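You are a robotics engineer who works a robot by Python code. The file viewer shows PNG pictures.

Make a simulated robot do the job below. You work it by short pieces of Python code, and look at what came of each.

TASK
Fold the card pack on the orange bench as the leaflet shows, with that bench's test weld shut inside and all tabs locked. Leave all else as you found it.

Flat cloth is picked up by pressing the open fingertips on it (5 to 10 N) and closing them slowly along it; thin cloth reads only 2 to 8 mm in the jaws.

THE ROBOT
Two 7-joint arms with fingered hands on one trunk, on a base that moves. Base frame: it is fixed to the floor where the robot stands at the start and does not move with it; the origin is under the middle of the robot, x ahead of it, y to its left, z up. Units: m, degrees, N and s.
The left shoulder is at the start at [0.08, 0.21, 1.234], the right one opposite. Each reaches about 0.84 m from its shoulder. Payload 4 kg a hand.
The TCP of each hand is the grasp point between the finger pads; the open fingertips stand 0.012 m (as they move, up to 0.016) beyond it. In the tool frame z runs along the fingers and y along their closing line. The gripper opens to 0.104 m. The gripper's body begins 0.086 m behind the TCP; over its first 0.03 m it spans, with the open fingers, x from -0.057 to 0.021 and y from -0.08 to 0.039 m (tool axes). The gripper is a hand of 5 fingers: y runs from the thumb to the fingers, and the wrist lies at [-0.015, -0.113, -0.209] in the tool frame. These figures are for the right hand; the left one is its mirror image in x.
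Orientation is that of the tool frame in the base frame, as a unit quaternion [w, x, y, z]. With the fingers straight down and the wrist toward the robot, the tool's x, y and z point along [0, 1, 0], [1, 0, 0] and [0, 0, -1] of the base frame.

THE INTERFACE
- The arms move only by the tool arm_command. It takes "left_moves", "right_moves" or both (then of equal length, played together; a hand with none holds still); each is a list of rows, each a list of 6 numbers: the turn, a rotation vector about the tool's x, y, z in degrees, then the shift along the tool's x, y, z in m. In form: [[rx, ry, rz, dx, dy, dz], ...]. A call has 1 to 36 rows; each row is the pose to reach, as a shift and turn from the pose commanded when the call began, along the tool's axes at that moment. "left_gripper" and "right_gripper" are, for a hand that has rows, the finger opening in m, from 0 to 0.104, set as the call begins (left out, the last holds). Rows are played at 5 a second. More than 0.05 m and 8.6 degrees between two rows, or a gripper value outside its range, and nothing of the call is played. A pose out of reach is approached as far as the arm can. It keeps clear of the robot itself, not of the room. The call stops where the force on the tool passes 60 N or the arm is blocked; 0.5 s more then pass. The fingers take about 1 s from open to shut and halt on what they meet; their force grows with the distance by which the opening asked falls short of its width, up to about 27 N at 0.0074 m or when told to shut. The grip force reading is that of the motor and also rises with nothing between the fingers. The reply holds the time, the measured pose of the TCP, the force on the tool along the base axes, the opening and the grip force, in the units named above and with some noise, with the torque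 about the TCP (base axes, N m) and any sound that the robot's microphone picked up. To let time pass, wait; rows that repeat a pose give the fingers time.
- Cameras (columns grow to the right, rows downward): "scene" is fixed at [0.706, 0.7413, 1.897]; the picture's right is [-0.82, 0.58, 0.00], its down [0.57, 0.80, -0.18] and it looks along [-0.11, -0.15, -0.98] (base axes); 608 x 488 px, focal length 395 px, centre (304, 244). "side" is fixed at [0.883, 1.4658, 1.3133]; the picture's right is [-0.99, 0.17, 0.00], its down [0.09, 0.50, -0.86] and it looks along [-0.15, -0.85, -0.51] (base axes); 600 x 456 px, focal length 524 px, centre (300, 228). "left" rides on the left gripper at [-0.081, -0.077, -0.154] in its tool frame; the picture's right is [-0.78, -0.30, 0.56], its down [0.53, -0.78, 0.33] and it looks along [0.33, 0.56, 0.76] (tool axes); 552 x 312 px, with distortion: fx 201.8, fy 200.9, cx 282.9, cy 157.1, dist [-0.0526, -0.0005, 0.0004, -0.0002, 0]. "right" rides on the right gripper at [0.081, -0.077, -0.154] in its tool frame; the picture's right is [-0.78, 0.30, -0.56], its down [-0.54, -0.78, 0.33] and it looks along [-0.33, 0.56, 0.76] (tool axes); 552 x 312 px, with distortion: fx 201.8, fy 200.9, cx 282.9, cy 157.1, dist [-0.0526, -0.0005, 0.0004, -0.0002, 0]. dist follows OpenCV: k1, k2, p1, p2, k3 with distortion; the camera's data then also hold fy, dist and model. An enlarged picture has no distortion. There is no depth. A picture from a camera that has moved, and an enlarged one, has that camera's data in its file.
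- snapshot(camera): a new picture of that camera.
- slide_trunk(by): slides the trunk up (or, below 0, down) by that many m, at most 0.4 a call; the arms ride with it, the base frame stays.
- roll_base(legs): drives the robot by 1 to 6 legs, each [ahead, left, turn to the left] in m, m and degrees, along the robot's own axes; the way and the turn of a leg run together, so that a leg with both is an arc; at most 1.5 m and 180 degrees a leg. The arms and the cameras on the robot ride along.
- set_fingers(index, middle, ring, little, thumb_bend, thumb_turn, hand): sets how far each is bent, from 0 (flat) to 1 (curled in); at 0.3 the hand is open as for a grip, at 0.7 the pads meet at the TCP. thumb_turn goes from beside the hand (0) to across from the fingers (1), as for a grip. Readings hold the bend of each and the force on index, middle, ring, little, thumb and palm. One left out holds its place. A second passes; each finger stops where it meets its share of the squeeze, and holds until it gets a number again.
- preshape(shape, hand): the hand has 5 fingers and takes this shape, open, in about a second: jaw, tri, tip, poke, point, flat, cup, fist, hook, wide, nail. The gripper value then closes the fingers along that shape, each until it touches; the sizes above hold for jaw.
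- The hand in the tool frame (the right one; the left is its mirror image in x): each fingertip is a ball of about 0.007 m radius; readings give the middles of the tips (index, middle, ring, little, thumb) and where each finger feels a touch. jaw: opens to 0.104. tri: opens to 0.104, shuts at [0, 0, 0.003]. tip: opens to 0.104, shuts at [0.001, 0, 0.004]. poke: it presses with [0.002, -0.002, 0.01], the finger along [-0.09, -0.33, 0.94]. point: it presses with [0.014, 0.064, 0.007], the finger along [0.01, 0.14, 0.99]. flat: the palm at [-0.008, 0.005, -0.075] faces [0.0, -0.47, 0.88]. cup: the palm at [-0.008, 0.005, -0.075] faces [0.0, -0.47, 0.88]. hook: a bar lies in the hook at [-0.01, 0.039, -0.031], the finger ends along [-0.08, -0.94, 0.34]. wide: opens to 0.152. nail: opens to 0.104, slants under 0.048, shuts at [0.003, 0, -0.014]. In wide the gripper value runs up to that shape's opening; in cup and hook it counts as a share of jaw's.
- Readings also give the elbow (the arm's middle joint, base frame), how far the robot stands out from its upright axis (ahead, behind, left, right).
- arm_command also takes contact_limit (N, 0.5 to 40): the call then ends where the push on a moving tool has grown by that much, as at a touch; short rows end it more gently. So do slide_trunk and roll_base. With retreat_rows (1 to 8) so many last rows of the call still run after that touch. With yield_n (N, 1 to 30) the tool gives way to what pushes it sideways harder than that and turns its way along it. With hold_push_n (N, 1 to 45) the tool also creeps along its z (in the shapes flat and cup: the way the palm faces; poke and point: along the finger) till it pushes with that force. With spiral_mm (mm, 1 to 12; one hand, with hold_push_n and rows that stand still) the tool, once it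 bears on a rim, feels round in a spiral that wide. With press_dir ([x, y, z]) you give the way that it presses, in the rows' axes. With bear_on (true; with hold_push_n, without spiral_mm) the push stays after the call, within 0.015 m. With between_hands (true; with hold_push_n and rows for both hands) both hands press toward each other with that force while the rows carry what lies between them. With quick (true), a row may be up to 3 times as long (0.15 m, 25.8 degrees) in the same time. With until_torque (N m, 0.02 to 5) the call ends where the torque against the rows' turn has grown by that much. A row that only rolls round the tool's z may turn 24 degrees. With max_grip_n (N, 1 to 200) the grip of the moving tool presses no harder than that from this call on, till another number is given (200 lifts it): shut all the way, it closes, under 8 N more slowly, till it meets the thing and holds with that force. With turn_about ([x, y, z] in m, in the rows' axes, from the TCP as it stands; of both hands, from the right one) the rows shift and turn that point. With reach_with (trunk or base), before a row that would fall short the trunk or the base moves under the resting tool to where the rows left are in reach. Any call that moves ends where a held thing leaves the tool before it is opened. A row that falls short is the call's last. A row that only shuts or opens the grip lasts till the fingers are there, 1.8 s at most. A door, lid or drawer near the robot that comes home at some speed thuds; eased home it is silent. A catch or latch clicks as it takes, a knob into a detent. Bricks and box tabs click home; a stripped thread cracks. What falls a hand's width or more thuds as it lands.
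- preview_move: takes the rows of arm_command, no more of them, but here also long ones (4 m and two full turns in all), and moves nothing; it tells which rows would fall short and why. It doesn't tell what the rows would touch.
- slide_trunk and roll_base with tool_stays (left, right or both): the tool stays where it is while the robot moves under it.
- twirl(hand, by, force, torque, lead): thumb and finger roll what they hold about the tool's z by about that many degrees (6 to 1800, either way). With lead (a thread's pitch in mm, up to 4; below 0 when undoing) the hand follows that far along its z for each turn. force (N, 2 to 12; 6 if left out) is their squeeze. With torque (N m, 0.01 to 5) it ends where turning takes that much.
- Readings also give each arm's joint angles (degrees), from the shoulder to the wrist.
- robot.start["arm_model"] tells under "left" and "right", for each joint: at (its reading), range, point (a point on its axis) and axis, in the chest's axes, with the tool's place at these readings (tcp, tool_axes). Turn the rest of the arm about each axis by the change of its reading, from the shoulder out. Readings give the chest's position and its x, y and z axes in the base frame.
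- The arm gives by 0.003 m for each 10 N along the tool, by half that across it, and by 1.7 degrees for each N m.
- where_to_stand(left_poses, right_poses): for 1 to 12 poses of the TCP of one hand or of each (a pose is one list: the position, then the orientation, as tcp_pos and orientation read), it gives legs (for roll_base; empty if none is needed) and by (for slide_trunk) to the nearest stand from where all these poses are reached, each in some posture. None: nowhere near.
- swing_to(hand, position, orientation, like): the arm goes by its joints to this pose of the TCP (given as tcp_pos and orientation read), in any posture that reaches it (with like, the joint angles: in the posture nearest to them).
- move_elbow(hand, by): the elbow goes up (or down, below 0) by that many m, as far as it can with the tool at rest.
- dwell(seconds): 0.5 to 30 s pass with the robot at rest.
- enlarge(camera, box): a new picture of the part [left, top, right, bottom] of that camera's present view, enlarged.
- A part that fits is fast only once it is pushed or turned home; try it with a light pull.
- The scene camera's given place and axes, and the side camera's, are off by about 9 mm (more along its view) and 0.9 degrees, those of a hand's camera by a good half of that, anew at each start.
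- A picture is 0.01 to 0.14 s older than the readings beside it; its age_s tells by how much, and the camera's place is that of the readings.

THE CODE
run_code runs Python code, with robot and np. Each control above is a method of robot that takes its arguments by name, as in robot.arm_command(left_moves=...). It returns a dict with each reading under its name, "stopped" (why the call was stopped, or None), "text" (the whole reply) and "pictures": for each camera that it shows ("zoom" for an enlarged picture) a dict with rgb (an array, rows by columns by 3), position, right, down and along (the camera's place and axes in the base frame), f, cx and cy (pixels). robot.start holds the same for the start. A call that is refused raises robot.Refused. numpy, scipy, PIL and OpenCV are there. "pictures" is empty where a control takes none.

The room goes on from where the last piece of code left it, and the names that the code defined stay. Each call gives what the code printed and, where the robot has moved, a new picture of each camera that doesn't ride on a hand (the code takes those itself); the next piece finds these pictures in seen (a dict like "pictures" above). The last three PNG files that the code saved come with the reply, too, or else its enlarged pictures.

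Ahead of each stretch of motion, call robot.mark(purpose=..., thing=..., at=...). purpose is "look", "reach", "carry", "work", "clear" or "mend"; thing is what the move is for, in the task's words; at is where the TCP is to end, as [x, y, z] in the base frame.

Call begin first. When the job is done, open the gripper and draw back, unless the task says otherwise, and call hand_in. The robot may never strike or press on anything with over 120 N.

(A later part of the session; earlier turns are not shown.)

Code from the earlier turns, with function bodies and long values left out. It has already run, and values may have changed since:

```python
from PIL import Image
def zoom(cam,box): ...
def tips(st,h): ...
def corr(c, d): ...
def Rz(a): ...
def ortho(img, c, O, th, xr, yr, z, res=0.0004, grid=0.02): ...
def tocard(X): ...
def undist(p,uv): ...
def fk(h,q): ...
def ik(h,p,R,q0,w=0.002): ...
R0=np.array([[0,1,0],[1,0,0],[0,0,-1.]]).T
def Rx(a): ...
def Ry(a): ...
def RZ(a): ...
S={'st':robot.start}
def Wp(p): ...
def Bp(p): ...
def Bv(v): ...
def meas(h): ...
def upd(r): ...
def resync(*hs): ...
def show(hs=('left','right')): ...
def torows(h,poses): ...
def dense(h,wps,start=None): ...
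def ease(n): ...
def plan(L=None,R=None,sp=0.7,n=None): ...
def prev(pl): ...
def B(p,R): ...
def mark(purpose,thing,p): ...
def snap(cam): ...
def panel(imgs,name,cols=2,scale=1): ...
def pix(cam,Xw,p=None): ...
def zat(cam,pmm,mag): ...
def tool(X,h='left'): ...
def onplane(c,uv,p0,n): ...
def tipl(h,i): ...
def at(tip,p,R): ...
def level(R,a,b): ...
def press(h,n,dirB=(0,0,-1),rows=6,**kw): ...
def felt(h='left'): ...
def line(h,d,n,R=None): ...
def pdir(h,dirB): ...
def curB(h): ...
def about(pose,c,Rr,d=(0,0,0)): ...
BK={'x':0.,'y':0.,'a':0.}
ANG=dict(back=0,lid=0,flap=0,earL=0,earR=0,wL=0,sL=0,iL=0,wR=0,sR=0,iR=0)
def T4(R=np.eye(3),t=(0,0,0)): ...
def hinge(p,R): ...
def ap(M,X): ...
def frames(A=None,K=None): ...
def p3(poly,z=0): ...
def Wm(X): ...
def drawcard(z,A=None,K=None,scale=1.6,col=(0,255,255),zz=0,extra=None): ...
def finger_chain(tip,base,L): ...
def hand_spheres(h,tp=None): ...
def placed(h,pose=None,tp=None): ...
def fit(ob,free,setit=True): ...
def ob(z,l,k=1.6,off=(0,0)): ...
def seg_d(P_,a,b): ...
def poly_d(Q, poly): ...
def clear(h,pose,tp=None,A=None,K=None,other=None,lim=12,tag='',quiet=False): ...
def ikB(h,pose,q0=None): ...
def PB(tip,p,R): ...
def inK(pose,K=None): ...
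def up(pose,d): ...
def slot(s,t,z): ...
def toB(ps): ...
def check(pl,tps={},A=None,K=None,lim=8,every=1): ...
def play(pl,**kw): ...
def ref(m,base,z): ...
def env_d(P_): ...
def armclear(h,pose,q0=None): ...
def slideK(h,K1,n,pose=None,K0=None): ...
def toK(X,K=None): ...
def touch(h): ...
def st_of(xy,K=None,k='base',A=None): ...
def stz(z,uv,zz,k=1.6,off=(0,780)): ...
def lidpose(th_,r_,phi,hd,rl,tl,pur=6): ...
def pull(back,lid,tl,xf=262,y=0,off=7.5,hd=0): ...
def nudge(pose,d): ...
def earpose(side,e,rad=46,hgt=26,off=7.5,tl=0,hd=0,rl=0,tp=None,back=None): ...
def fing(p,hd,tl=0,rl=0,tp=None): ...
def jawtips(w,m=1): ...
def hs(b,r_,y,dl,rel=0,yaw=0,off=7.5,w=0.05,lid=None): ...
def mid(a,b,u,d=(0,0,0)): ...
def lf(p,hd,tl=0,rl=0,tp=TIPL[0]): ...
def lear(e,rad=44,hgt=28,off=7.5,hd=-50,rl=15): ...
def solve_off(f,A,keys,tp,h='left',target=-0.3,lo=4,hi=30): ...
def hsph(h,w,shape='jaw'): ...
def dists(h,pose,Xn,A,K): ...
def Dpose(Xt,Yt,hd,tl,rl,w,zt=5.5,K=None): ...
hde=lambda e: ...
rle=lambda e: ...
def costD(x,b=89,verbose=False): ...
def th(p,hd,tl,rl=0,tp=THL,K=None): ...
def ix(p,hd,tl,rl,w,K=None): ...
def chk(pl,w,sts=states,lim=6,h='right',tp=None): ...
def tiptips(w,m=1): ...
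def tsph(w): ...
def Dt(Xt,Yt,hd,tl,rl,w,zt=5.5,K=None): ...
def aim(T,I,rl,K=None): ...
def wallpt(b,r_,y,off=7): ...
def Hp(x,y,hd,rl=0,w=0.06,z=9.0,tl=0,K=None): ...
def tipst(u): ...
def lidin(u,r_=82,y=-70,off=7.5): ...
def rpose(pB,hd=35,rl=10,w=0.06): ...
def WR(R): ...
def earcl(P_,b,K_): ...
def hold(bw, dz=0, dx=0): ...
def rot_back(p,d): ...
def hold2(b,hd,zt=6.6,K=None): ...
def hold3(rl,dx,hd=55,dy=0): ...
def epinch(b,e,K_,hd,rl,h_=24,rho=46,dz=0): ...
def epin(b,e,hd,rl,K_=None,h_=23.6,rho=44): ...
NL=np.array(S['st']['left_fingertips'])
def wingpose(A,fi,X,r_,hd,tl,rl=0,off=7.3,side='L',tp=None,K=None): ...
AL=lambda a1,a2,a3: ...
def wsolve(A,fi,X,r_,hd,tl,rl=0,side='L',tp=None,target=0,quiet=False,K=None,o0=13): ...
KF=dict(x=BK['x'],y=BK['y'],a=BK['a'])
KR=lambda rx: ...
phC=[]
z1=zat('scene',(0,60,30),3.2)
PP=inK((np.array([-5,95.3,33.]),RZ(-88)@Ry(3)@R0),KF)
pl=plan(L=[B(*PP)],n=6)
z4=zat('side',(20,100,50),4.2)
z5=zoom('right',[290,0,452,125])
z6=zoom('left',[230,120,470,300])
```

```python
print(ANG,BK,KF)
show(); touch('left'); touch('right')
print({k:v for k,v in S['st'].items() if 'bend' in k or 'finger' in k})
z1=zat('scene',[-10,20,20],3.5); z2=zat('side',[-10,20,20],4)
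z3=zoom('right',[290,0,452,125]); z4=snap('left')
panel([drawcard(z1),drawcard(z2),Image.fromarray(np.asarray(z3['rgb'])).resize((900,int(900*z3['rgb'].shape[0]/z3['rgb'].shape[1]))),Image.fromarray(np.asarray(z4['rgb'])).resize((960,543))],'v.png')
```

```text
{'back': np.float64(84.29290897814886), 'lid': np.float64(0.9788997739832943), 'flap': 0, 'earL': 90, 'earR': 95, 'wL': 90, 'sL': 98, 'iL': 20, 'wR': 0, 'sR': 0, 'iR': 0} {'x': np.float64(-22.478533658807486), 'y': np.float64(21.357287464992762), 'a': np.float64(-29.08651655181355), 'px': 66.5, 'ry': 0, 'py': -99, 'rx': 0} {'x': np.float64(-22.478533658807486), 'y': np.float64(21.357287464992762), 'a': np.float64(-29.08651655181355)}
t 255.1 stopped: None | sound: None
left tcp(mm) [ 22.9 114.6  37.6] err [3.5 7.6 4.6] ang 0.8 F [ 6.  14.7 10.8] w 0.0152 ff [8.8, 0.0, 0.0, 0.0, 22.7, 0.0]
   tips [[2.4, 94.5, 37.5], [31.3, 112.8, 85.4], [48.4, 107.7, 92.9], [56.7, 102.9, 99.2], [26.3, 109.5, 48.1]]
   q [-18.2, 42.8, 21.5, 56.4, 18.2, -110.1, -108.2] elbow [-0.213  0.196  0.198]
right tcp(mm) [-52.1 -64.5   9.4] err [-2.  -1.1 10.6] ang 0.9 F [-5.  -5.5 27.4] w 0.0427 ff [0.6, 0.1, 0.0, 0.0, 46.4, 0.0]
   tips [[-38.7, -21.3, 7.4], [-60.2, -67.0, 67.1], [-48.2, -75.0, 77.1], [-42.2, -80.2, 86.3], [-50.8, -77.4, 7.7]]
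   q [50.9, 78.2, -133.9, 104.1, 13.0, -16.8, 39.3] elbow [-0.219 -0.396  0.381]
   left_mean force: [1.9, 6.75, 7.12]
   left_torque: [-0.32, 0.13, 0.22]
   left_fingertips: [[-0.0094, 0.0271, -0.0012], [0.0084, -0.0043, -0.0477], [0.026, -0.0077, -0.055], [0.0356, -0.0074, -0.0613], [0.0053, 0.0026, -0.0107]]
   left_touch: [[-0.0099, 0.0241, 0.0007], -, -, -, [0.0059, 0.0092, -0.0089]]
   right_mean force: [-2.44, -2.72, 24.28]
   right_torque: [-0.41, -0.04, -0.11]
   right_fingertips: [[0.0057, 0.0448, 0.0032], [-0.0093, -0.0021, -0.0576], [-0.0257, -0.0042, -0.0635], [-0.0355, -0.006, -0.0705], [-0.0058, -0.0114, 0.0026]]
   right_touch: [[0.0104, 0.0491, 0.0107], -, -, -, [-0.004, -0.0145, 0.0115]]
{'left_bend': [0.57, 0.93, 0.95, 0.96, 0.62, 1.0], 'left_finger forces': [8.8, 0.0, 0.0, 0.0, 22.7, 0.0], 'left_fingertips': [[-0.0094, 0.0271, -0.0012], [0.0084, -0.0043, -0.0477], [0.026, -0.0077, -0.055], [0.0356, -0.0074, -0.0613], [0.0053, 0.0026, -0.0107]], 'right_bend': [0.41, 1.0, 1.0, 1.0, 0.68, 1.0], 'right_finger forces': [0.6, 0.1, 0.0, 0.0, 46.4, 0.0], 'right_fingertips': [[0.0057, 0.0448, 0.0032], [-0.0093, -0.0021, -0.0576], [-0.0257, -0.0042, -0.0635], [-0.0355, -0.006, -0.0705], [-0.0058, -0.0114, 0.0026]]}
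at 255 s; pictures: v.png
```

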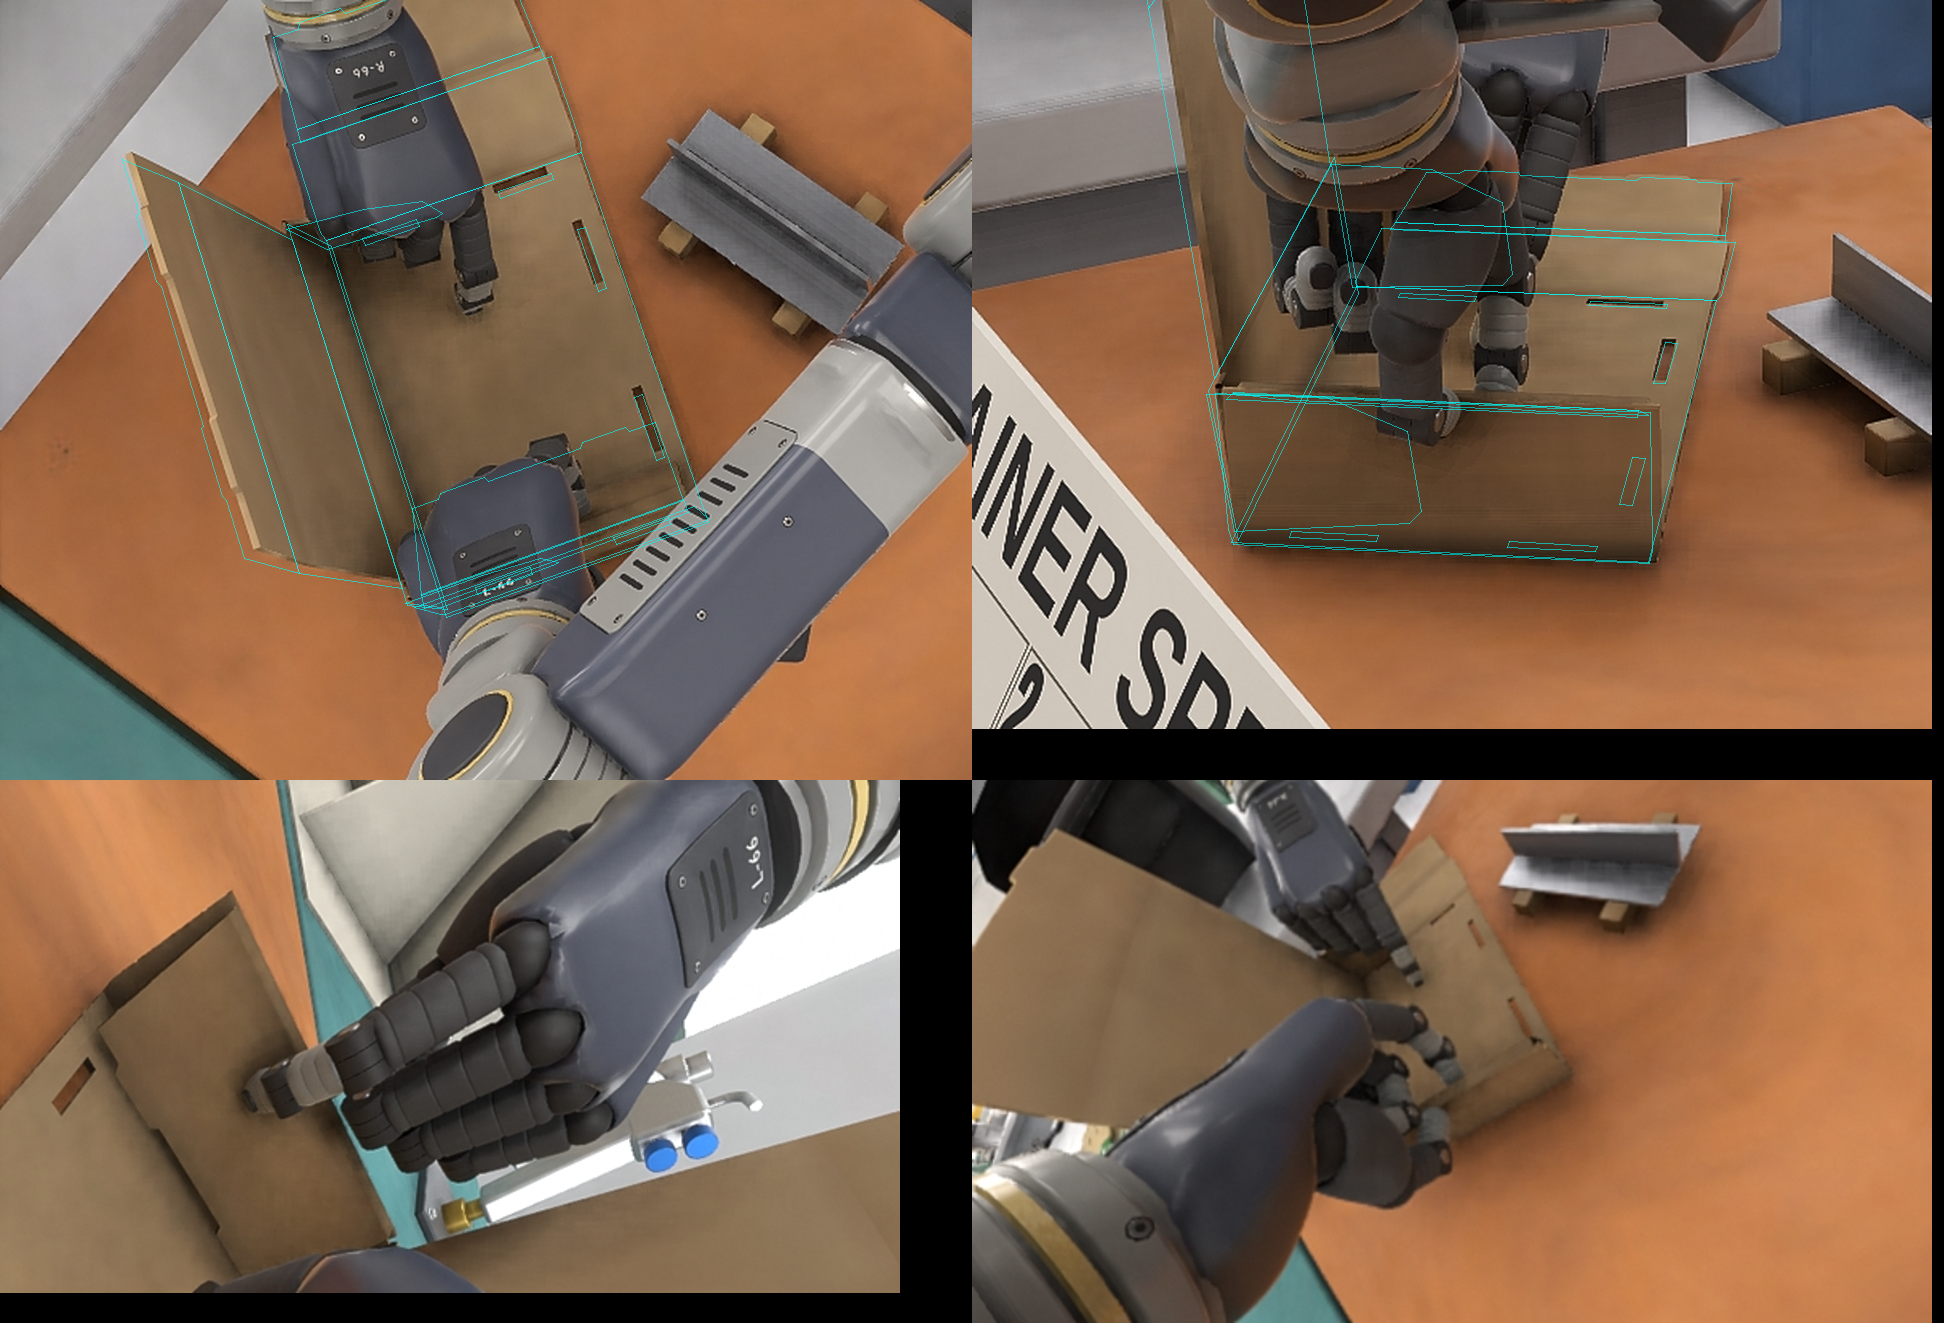

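```python
r=upd(robot.dwell(seconds=0.5)); show(); touch('left'); print(r['left_bend'])
print(toK(Bp(tips(S['st'],'left'))*1000,KF).round(1))
z1=zat('scene',[-10,20,20],3.5); z2=zat('side',[20,110,20],6)
z3=zoom('right',[290,0,452,125])
panel([drawcard(z1),drawcard(z2),Image.fromarray(np.asarray(z3['rgb'])).resize((900,int(900*z3['rgb'].shape[0]/z3['rgb'].shape[1])))],'v.png')
```

```text
t 255.6 stopped: None | sound: None
left tcp(mm) [ 21.8 112.3  37.6] err [2.4 5.3 4.6] ang 0.9 F [1.6 4.3 7.5] w 0.0165 ff [5.2, 0.0, 0.0, 0.1, 8.8, 0.0]
   tips [[1.1, 94.0, 37.7], [30.4, 110.8, 85.4], [47.5, 105.7, 92.9], [55.8, 100.9, 99.2], [29.5, 107.5, 44.0]]
   q [-18.3, 42.8, 21.5, 56.2, 18.5, -110.2, -108.2] elbow [-0.213  0.196  0.198]
right tcp(mm) [-52.1 -64.4   9.4] err [-1.9 -1.  10.6] ang 0.9 F [-2.9 -2.9 23.4] w 0.041 ff [2.3, 0.0, 0.0, 0.1, 37.4, 0.0]
   tips [[-39.5, -23.2, 6.1], [-60.2, -66.9, 67.1], [-48.2, -75.0, 77.1], [-42.2, -80.1, 86.3], [-50.8, -77.3, 7.7]]
   q [50.8, 78.2, -133.9, 104.1, 13.1, -16.8, 39.4] elbow [-0.219 -0.396  0.381]
   left_mean force: [1.69, 15.17, 11.14]
   left_torque: [-0.17, 0.05, 0.16]
   left_fingertips: [[-0.0103, 0.0257, -0.0011], [0.0084, -0.0043, -0.0477], [0.026, -0.0077, -0.055], [0.0356, -0.0074, -0.0613], [0.009, 0.0007, -0.0065]]
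   left_touch: [[-0.0091, 0.0211, 0.0009], -, -, -, [0.0102, 0.006, -0.0066]]
[0.59, 0.93, 0.95, 0.96, 0.66, 1.0]
[[-14.7  74.9  37.7]
 [  2.7 103.9  85.4]
 [ 20.2 107.7  92.9]
 [ 29.8 107.6  99.2]
 [  3.5 100.5  44. ]]
at 256 s; pictures: scene, side, v.png
```

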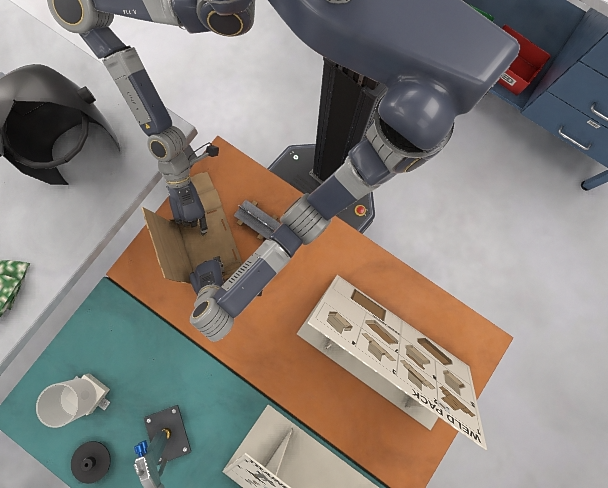

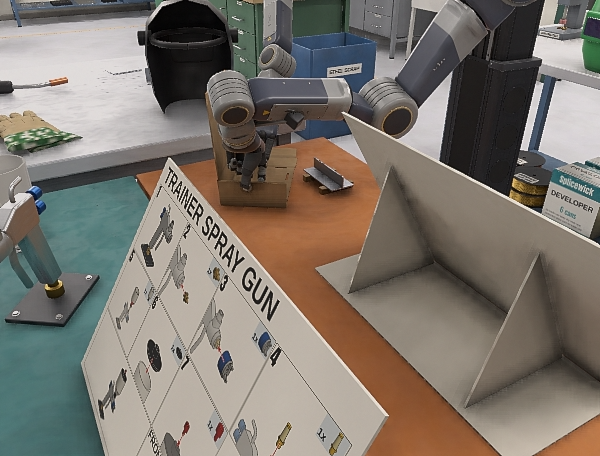

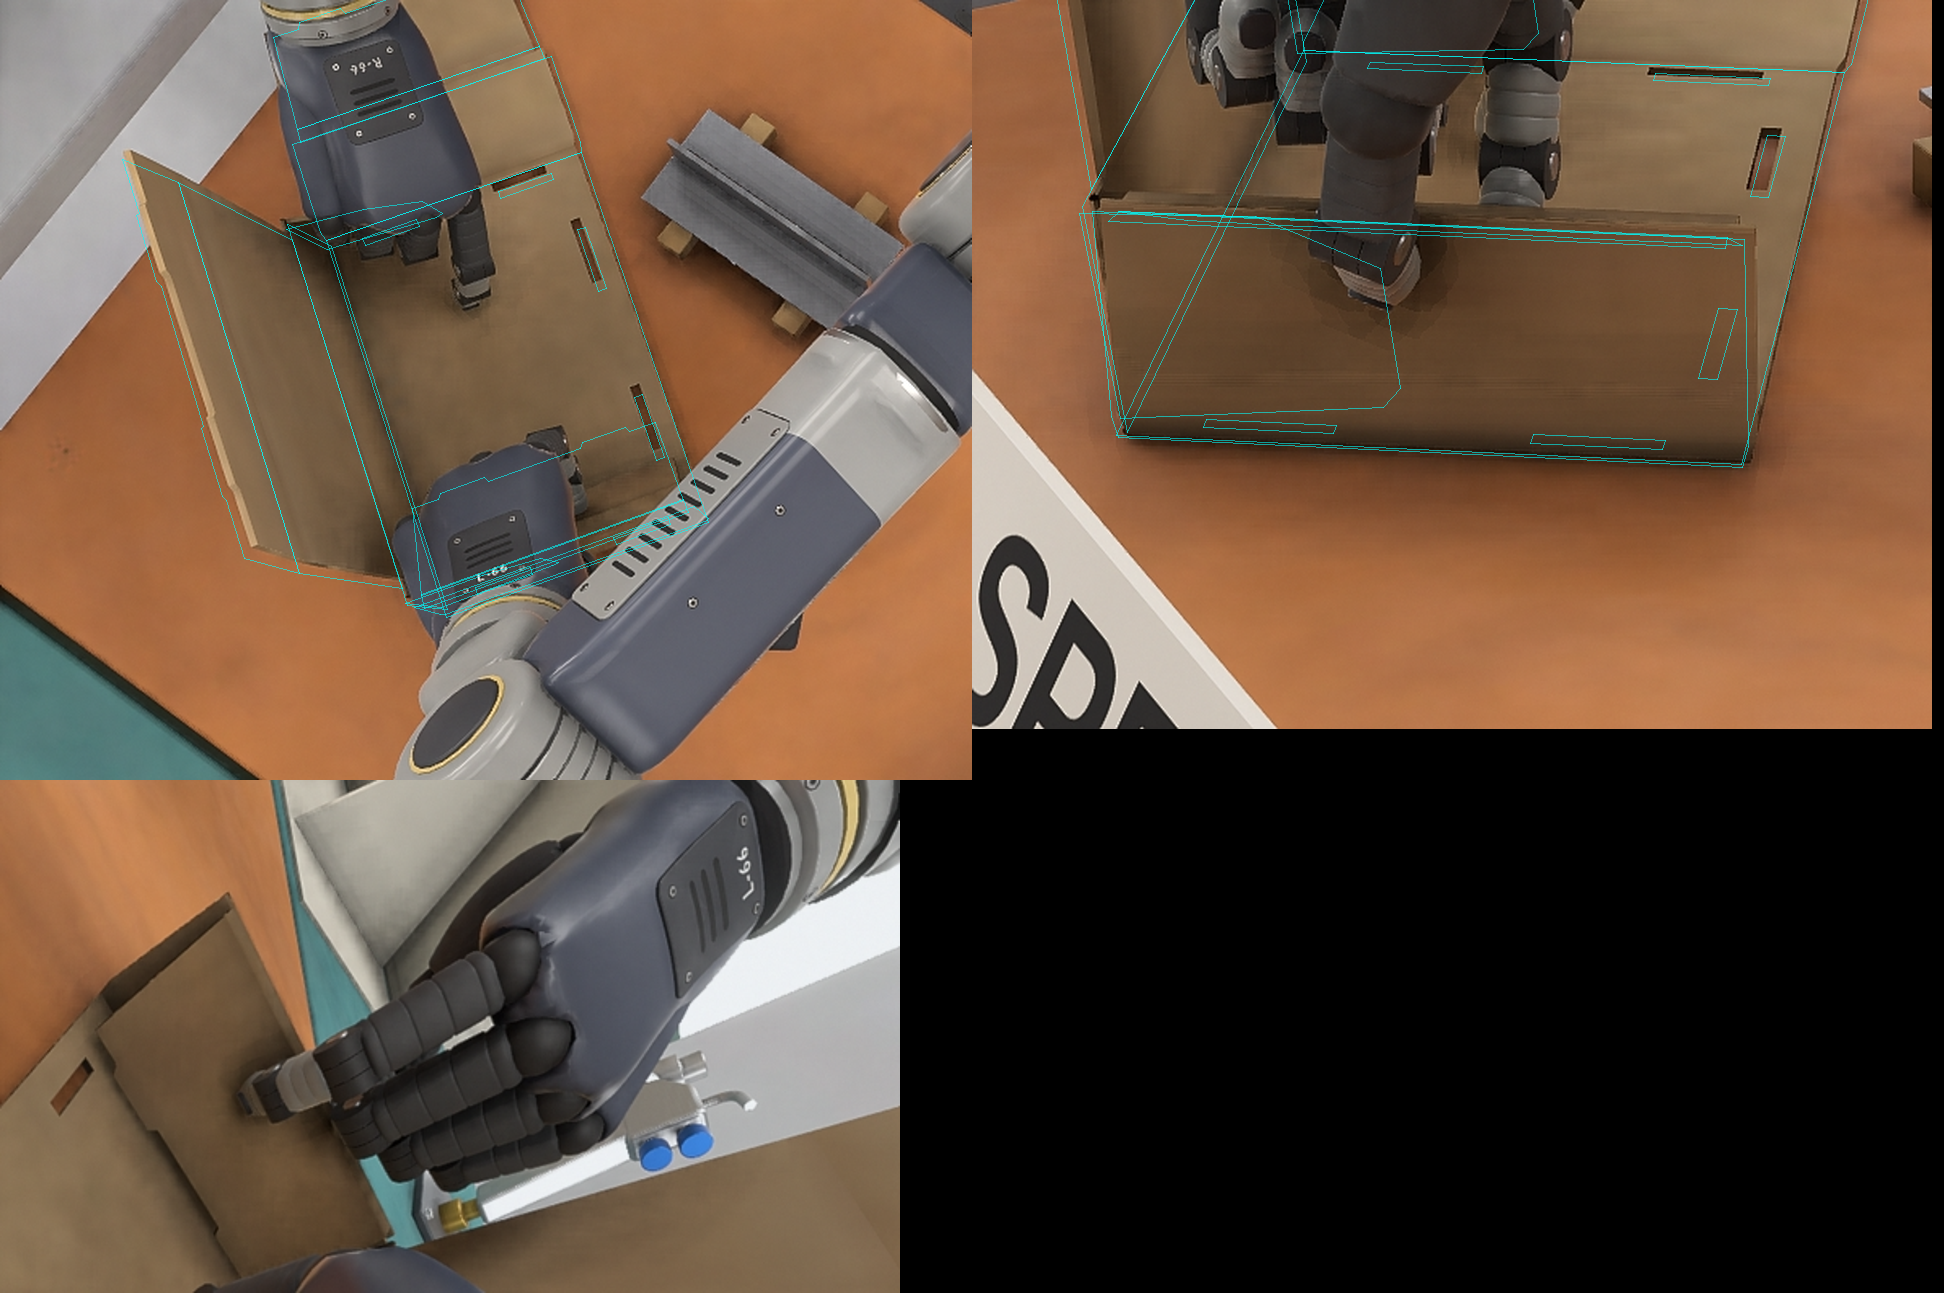

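```python
fit(ob(z1,[((519,178),'base',(-35,-92)),((584,251),'base',(-54.4,-45))])+ob(z2,[((1706,73),'base',(-35,-92)),((1765,160),'base',(-54.4,-45))],off=(972,0)),['x','y','a'])
r=upd(robot.dwell(seconds=1.0)); show(); touch('left'); print(r['left_bend'])
print(toK(Bp(tips(S['st'],'left'))*1000,BK).round(1))
z1=zat('scene',[-10,20,20],3.5); z2=zat('side',[20,110,20],6)
z3=zoom('right',[290,0,452,125])
panel([drawcard(z1,A=AL(90,90,90)),drawcard(z2,A=AL(90,90,90)),Image.fromarray(np.asarray(z3['rgb'])).resize((900,int(900*z3['rgb'].shape[0]/z3['rgb'].shape[1])))],'v.png')
```

```text
{'x': np.float64(-23.6), 'y': np.float64(17.4), 'a': np.float64(-28.5)} res [ 0.3  0.8  1.6  0.5  0.  -0.8 -0.6 -1.4]
t 256.8 stopped: None | sound: None
left tcp(mm) [ 19.7 110.   36.2] err [0.2 2.9 3.2] ang 0.3 F [0.1 3.4 6.8] w 0.0217 ff [4.3, 0.0, 0.1, 0.1, 5.6, 0.1]
   tips [[1.0, 91.6, 35.4], [28.3, 107.9, 84.0], [45.3, 102.5, 91.4], [53.6, 97.6, 97.6], [34.2, 105.7, 38.5]]
   q [-18.7, 42.6, 21.3, 56.2, 18.3, -110.0, -108.1] elbow [-0.213  0.193  0.196]
right tcp(mm) [-51.1 -65.5   9.5] err [-1.  -2.1 10.8] ang 0.8 F [-3.6 -3.6 23.8] w 0.0409 ff [0.0, 1.4, 0.1, 0.0, 39.2, 0.0]
   tips [[-39.2, -23.3, 7.7], [-60.3, -68.7, 67.9], [-47.4, -76.3, 77.1], [-41.4, -81.5, 86.4], [-49.2, -78.1, 7.2]]
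   q [50.7, 78.3, -133.9, 104.0, 13.2, -16.8, 39.4] elbow [-0.219 -0.396  0.381]
   left_mean force: [-1.46, 3.55, 7.04]
   left_torque: [-0.09, 0.05, 0.09]
   left_fingertips: [[-0.0083, 0.0249, -0.0004], [0.0084, -0.0043, -0.0477], [0.026, -0.0077, -0.055], [0.0356, -0.0074, -0.0613], [0.0148, -0.0029, -0.0023]]
   left_touch: [[-0.0081, 0.0211, 0.0026], -, -, -, [0.0152, 0.0027, -0.003]]
[0.59, 0.93, 0.95, 0.96, 0.65, 1.0]
[[-13.8  76.9  35.4]
 [  2.4 104.2  84. ]
 [ 19.9 107.7  91.4]
 [ 29.6 107.3  97.6]
 [  8.6 105.1  38.5]]
at 257 s; pictures: scene, side, v.png
```

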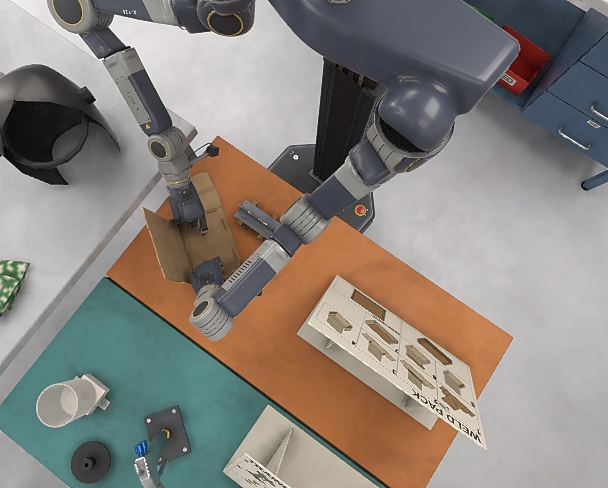

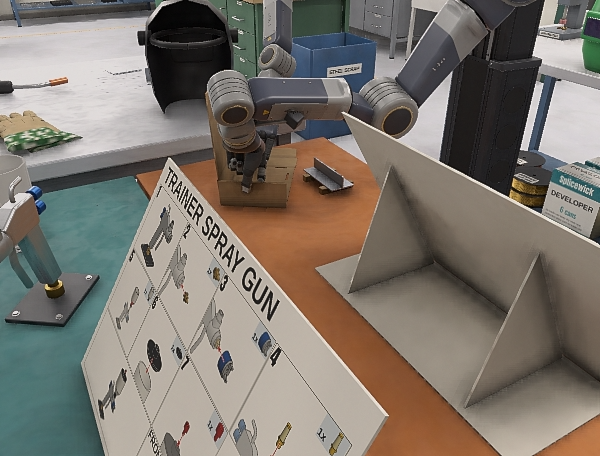

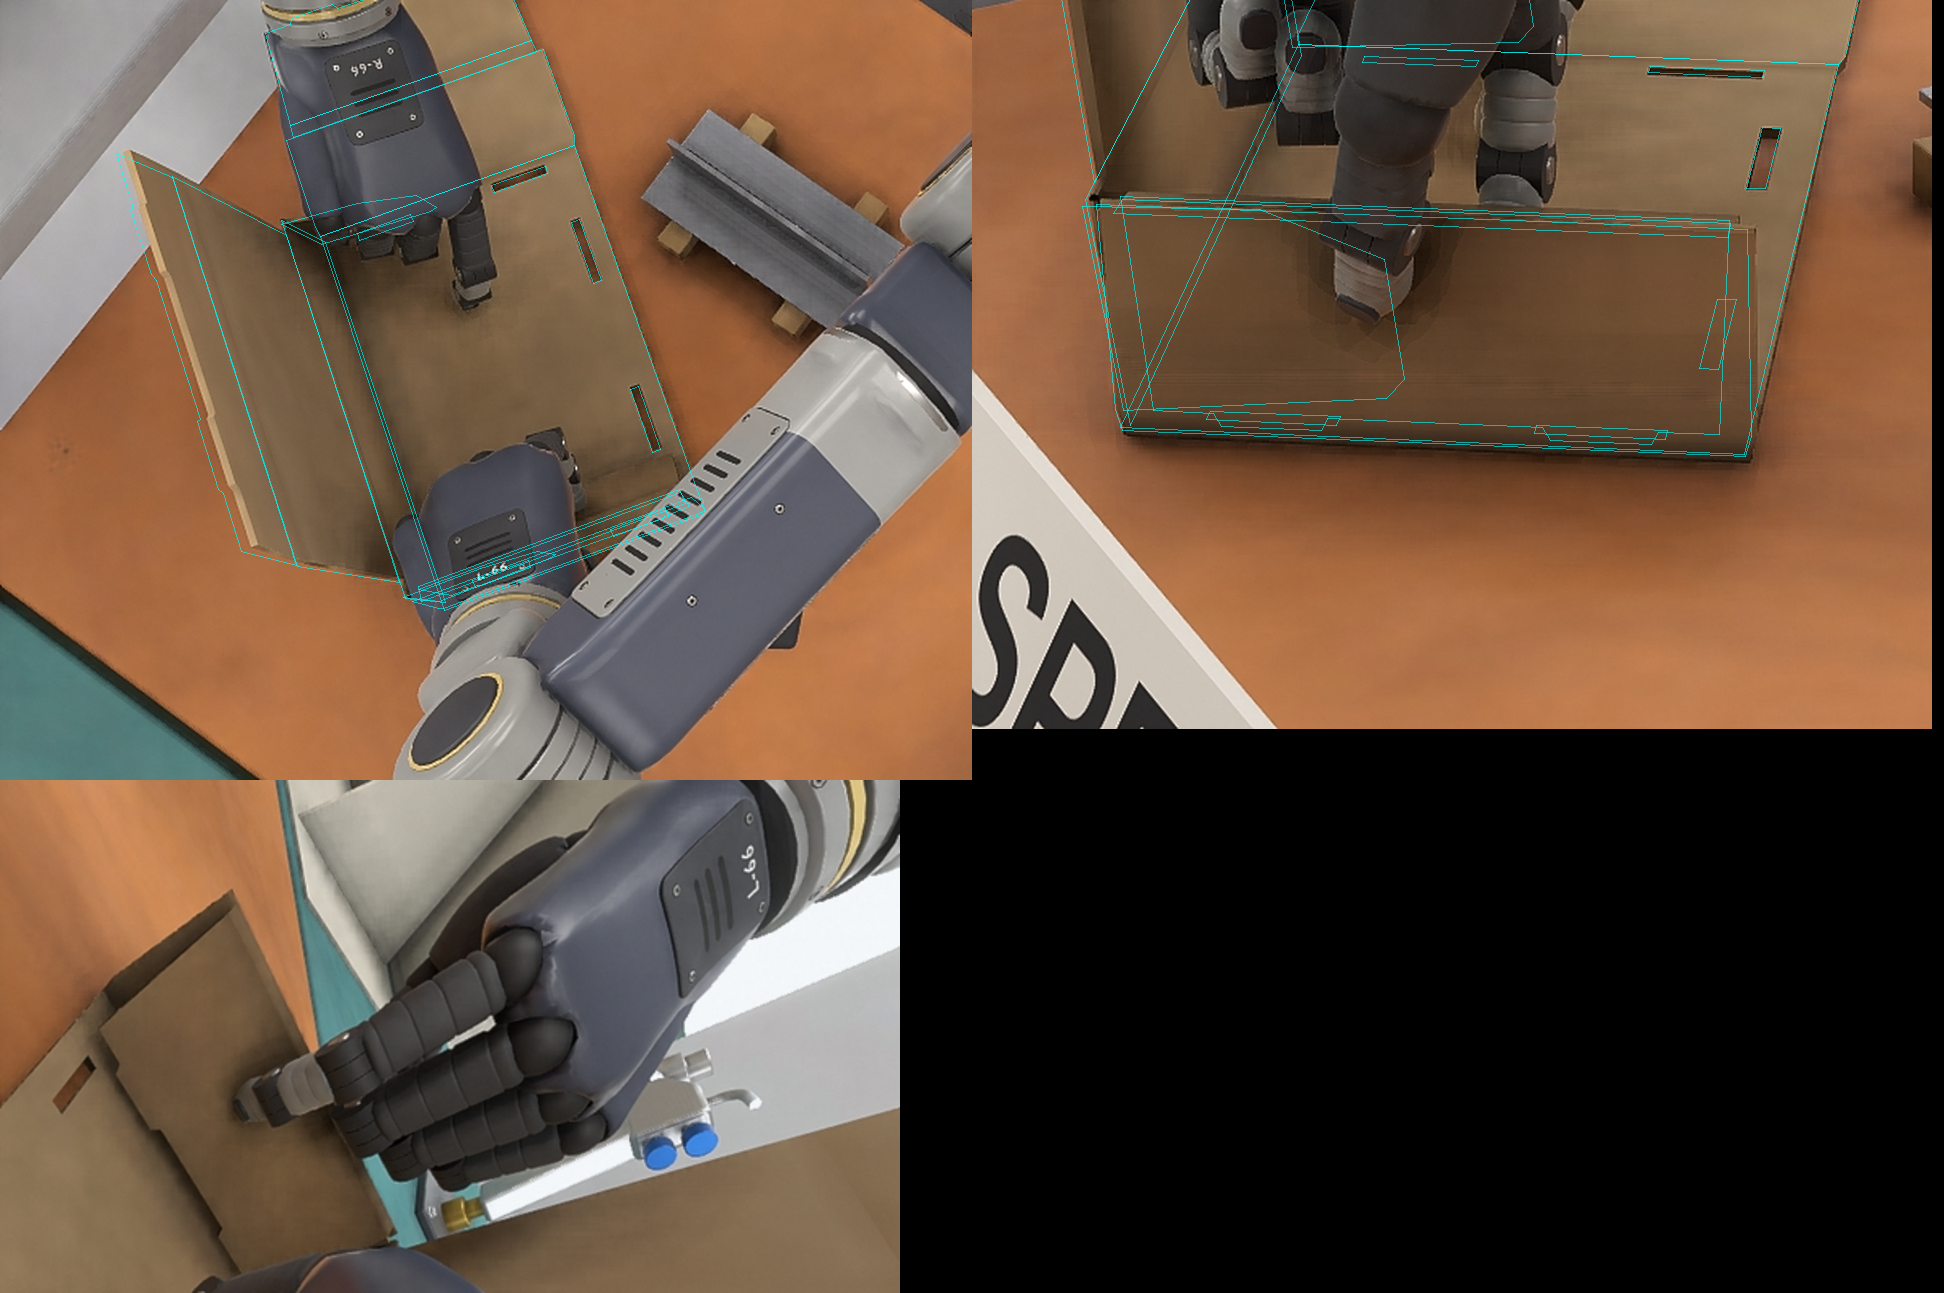

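```python
KF=dict(x=BK['x'],y=BK['y'],a=BK['a'])
p,R=curB('left'); print('cmd in blank',toK(p,KF))
tgt=(ap(frames(None,KF)['base'],toK(p,KF)+np.array([0,1.5,-2.0])),R)
mark('work','left inner wall',B(*tgt)[0])
pl=plan(L=[B(*tgt)],n=4)
r=play(pl,max_grip_n=200); show(); touch('left'); print(r['left_bend'])
print(toK(Bp(tips(S['st'],'left'))*1000,BK).round(1))
z3=zoom('right',[290,0,452,125]); z2=zat('side',[20,110,20],6)
panel([drawcard(z2,A=AL(90,90,90)),Image.fromarray(np.asarray(z3['rgb'])).resize((900,int(900*z3['rgb'].shape[0]/z3['rgb'].shape[1])))],'v.png')
```

```text
cmd in blank [-4.9628 99.3267 33.    ]
t 257.7 stopped: None | sound: None
left tcp(mm) [ 19.1 109.6  34.8] err [-1.1  1.2  3.8] ang 0.3 F [-0.7  2.6  7.3] w 0.0217 ff [4.7, 0.0, 0.0, 0.0, 4.8, 0.0]
   tips [[0.4, 91.3, 33.7], [27.6, 107.5, 82.6], [44.6, 102.2, 90.0], [52.9, 97.3, 96.3], [33.6, 105.3, 37.2]]
   q [-18.5, 42.6, 21.2, 56.0, 18.3, -109.8, -108.4] elbow [-0.215  0.196  0.199]
right tcp(mm) [-51.2 -65.6   9.5] err [-1.  -2.2 10.8] ang 0.8 F [-3.8 -3.5 23.7] w 0.0408 ff [0.1, 1.6, 0.0, 0.0, 39.2, 0.1]
   tips [[-39.2, -23.4, 7.7], [-60.3, -68.8, 67.9], [-47.5, -76.4, 77.1], [-41.5, -81.6, 86.4], [-49.3, -78.2, 7.2]]
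   q [50.7, 78.3, -133.9, 104.0, 13.2, -16.8, 39.4] elbow [-0.217 -0.397  0.38 ]
   left_torque: [-0.14, 0.01, 0.08]
   left_fingertips: [[-0.0083, 0.0249, -0.0001], [0.0084, -0.0043, -0.0477], [0.026, -0.0077, -0.055], [0.0356, -0.0074, -0.0613], [0.0148, -0.0029, -0.0023]]
   left_touch: [[-0.0082, 0.0206, 0.0026], -, -, -, [0.0153, 0.0029, -0.0038]]
[0.59, 0.93, 0.95, 0.96, 0.65, 1.0]
[[-14.2  76.3  33.7]
 [  1.9 103.6  82.6]
 [ 19.5 107.1  90. ]
 [ 29.1 106.7  96.3]
 [  8.2 104.5  37.2]]
at 258 s; pictures: scene, side, v.png
```

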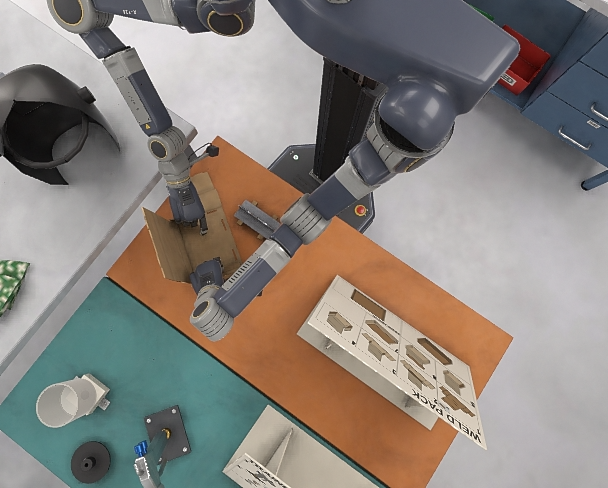

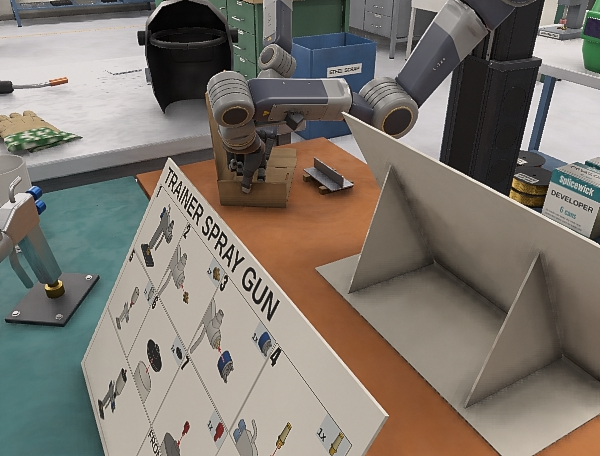

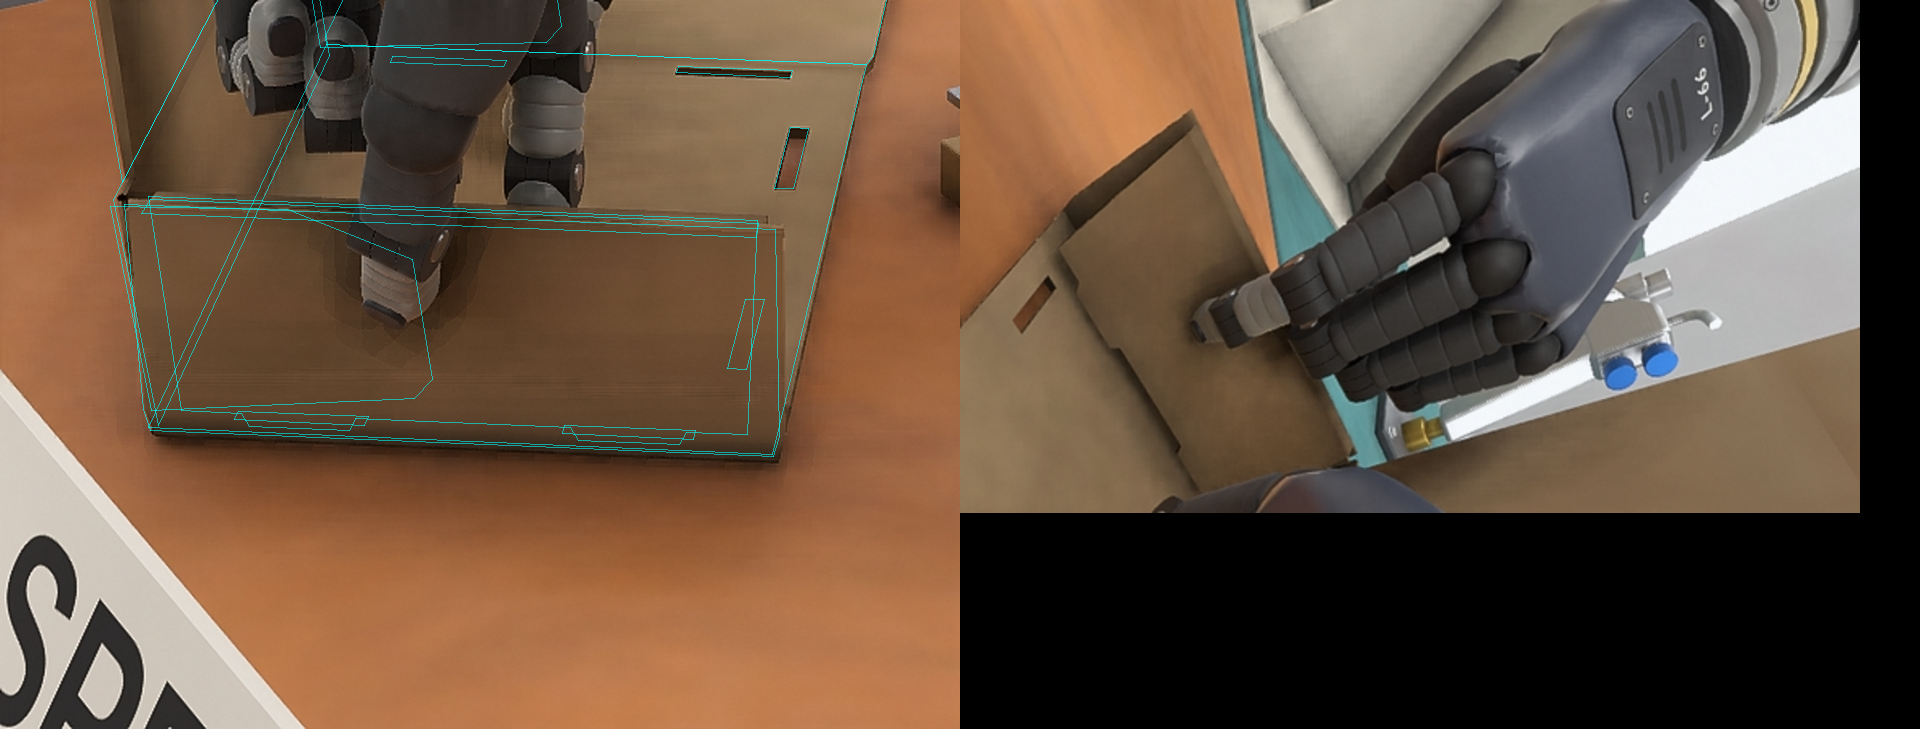

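```python
r=upd(robot.set_fingers(index=0.69,hand='left')); show(); touch('left'); print(r['left_bend'])
print([l for l in r['text'].split('\n') if not l.startswith(('left','right','chest','trunk','robot x','stands','time'))])
print(toK(Bp(tips(S['st'],'left'))*1000,BK).round(1))
z3=zoom('right',[290,0,452,125]); z2=zat('side',[20,110,20],6)
panel([drawcard(z2,A=AL(90,90,90)),Image.fromarray(np.asarray(z3['rgb'])).resize((900,int(900*z3['rgb'].shape[0]/z3['rgb'].shape[1])))],'v.png')
```

```text
t 258.5 stopped: None | sound: None
left tcp(mm) [ 19.  108.3  35.6] err [-1.2 -0.1  4.6] ang 0.4 F [-2.9 -1.4  7. ] w 0.0252 ff [6.4, 0.0, 0.1, 0.1, 2.2, 0.0]
   tips [[2.5, 90.5, 31.5], [27.6, 106.3, 83.4], [44.6, 100.9, 90.8], [52.9, 96.0, 97.0], [40.2, 102.9, 37.2]]
   q [-18.6, 42.6, 21.2, 55.8, 18.4, -109.8, -108.3] elbow [-0.217  0.197  0.196]
right tcp(mm) [-51.2 -65.6   9.5] err [-1.  -2.2 10.8] ang 0.8 F [-2.7 -4.4 25. ] w 0.0404 ff [0.0, 1.7, 0.1, 0.0, 40.7, 0.0]
   tips [[-39.2, -23.4, 7.7], [-60.3, -68.8, 67.9], [-47.5, -76.4, 77.1], [-41.5, -81.6, 86.4], [-50.5, -78.0, 8.2]]
   q [50.6, 78.2, -133.8, 103.9, 13.1, -16.9, 39.4] elbow [-0.217 -0.397  0.38 ]
   left_mean force: [-2.42, -0.46, 7.1]
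   left_torque: [-0.14, 0.09, 0.04]
   left_fingertips: [[-0.0065, 0.0235, 0.003], [0.0084, -0.0043, -0.0477], [0.026, -0.0077, -0.055], [0.0356, -0.0074, -0.0613], [0.0213, -0.005, -0.0015]]
   left_touch: [[-0.0069, 0.0183, 0.0036], -, -, -, [0.0207, 0.001, -0.0021]]
[0.6, 0.93, 0.95, 0.96, 0.66, 1.0]
[]
[[-12.   76.7  31.5]
 [  2.5 102.5  83.4]
 [ 20.1 105.9  90.8]
 [ 29.7 105.5  97. ]
 [ 15.2 105.6  37.2]]
at 259 s; pictures: scene, side, v.png
```

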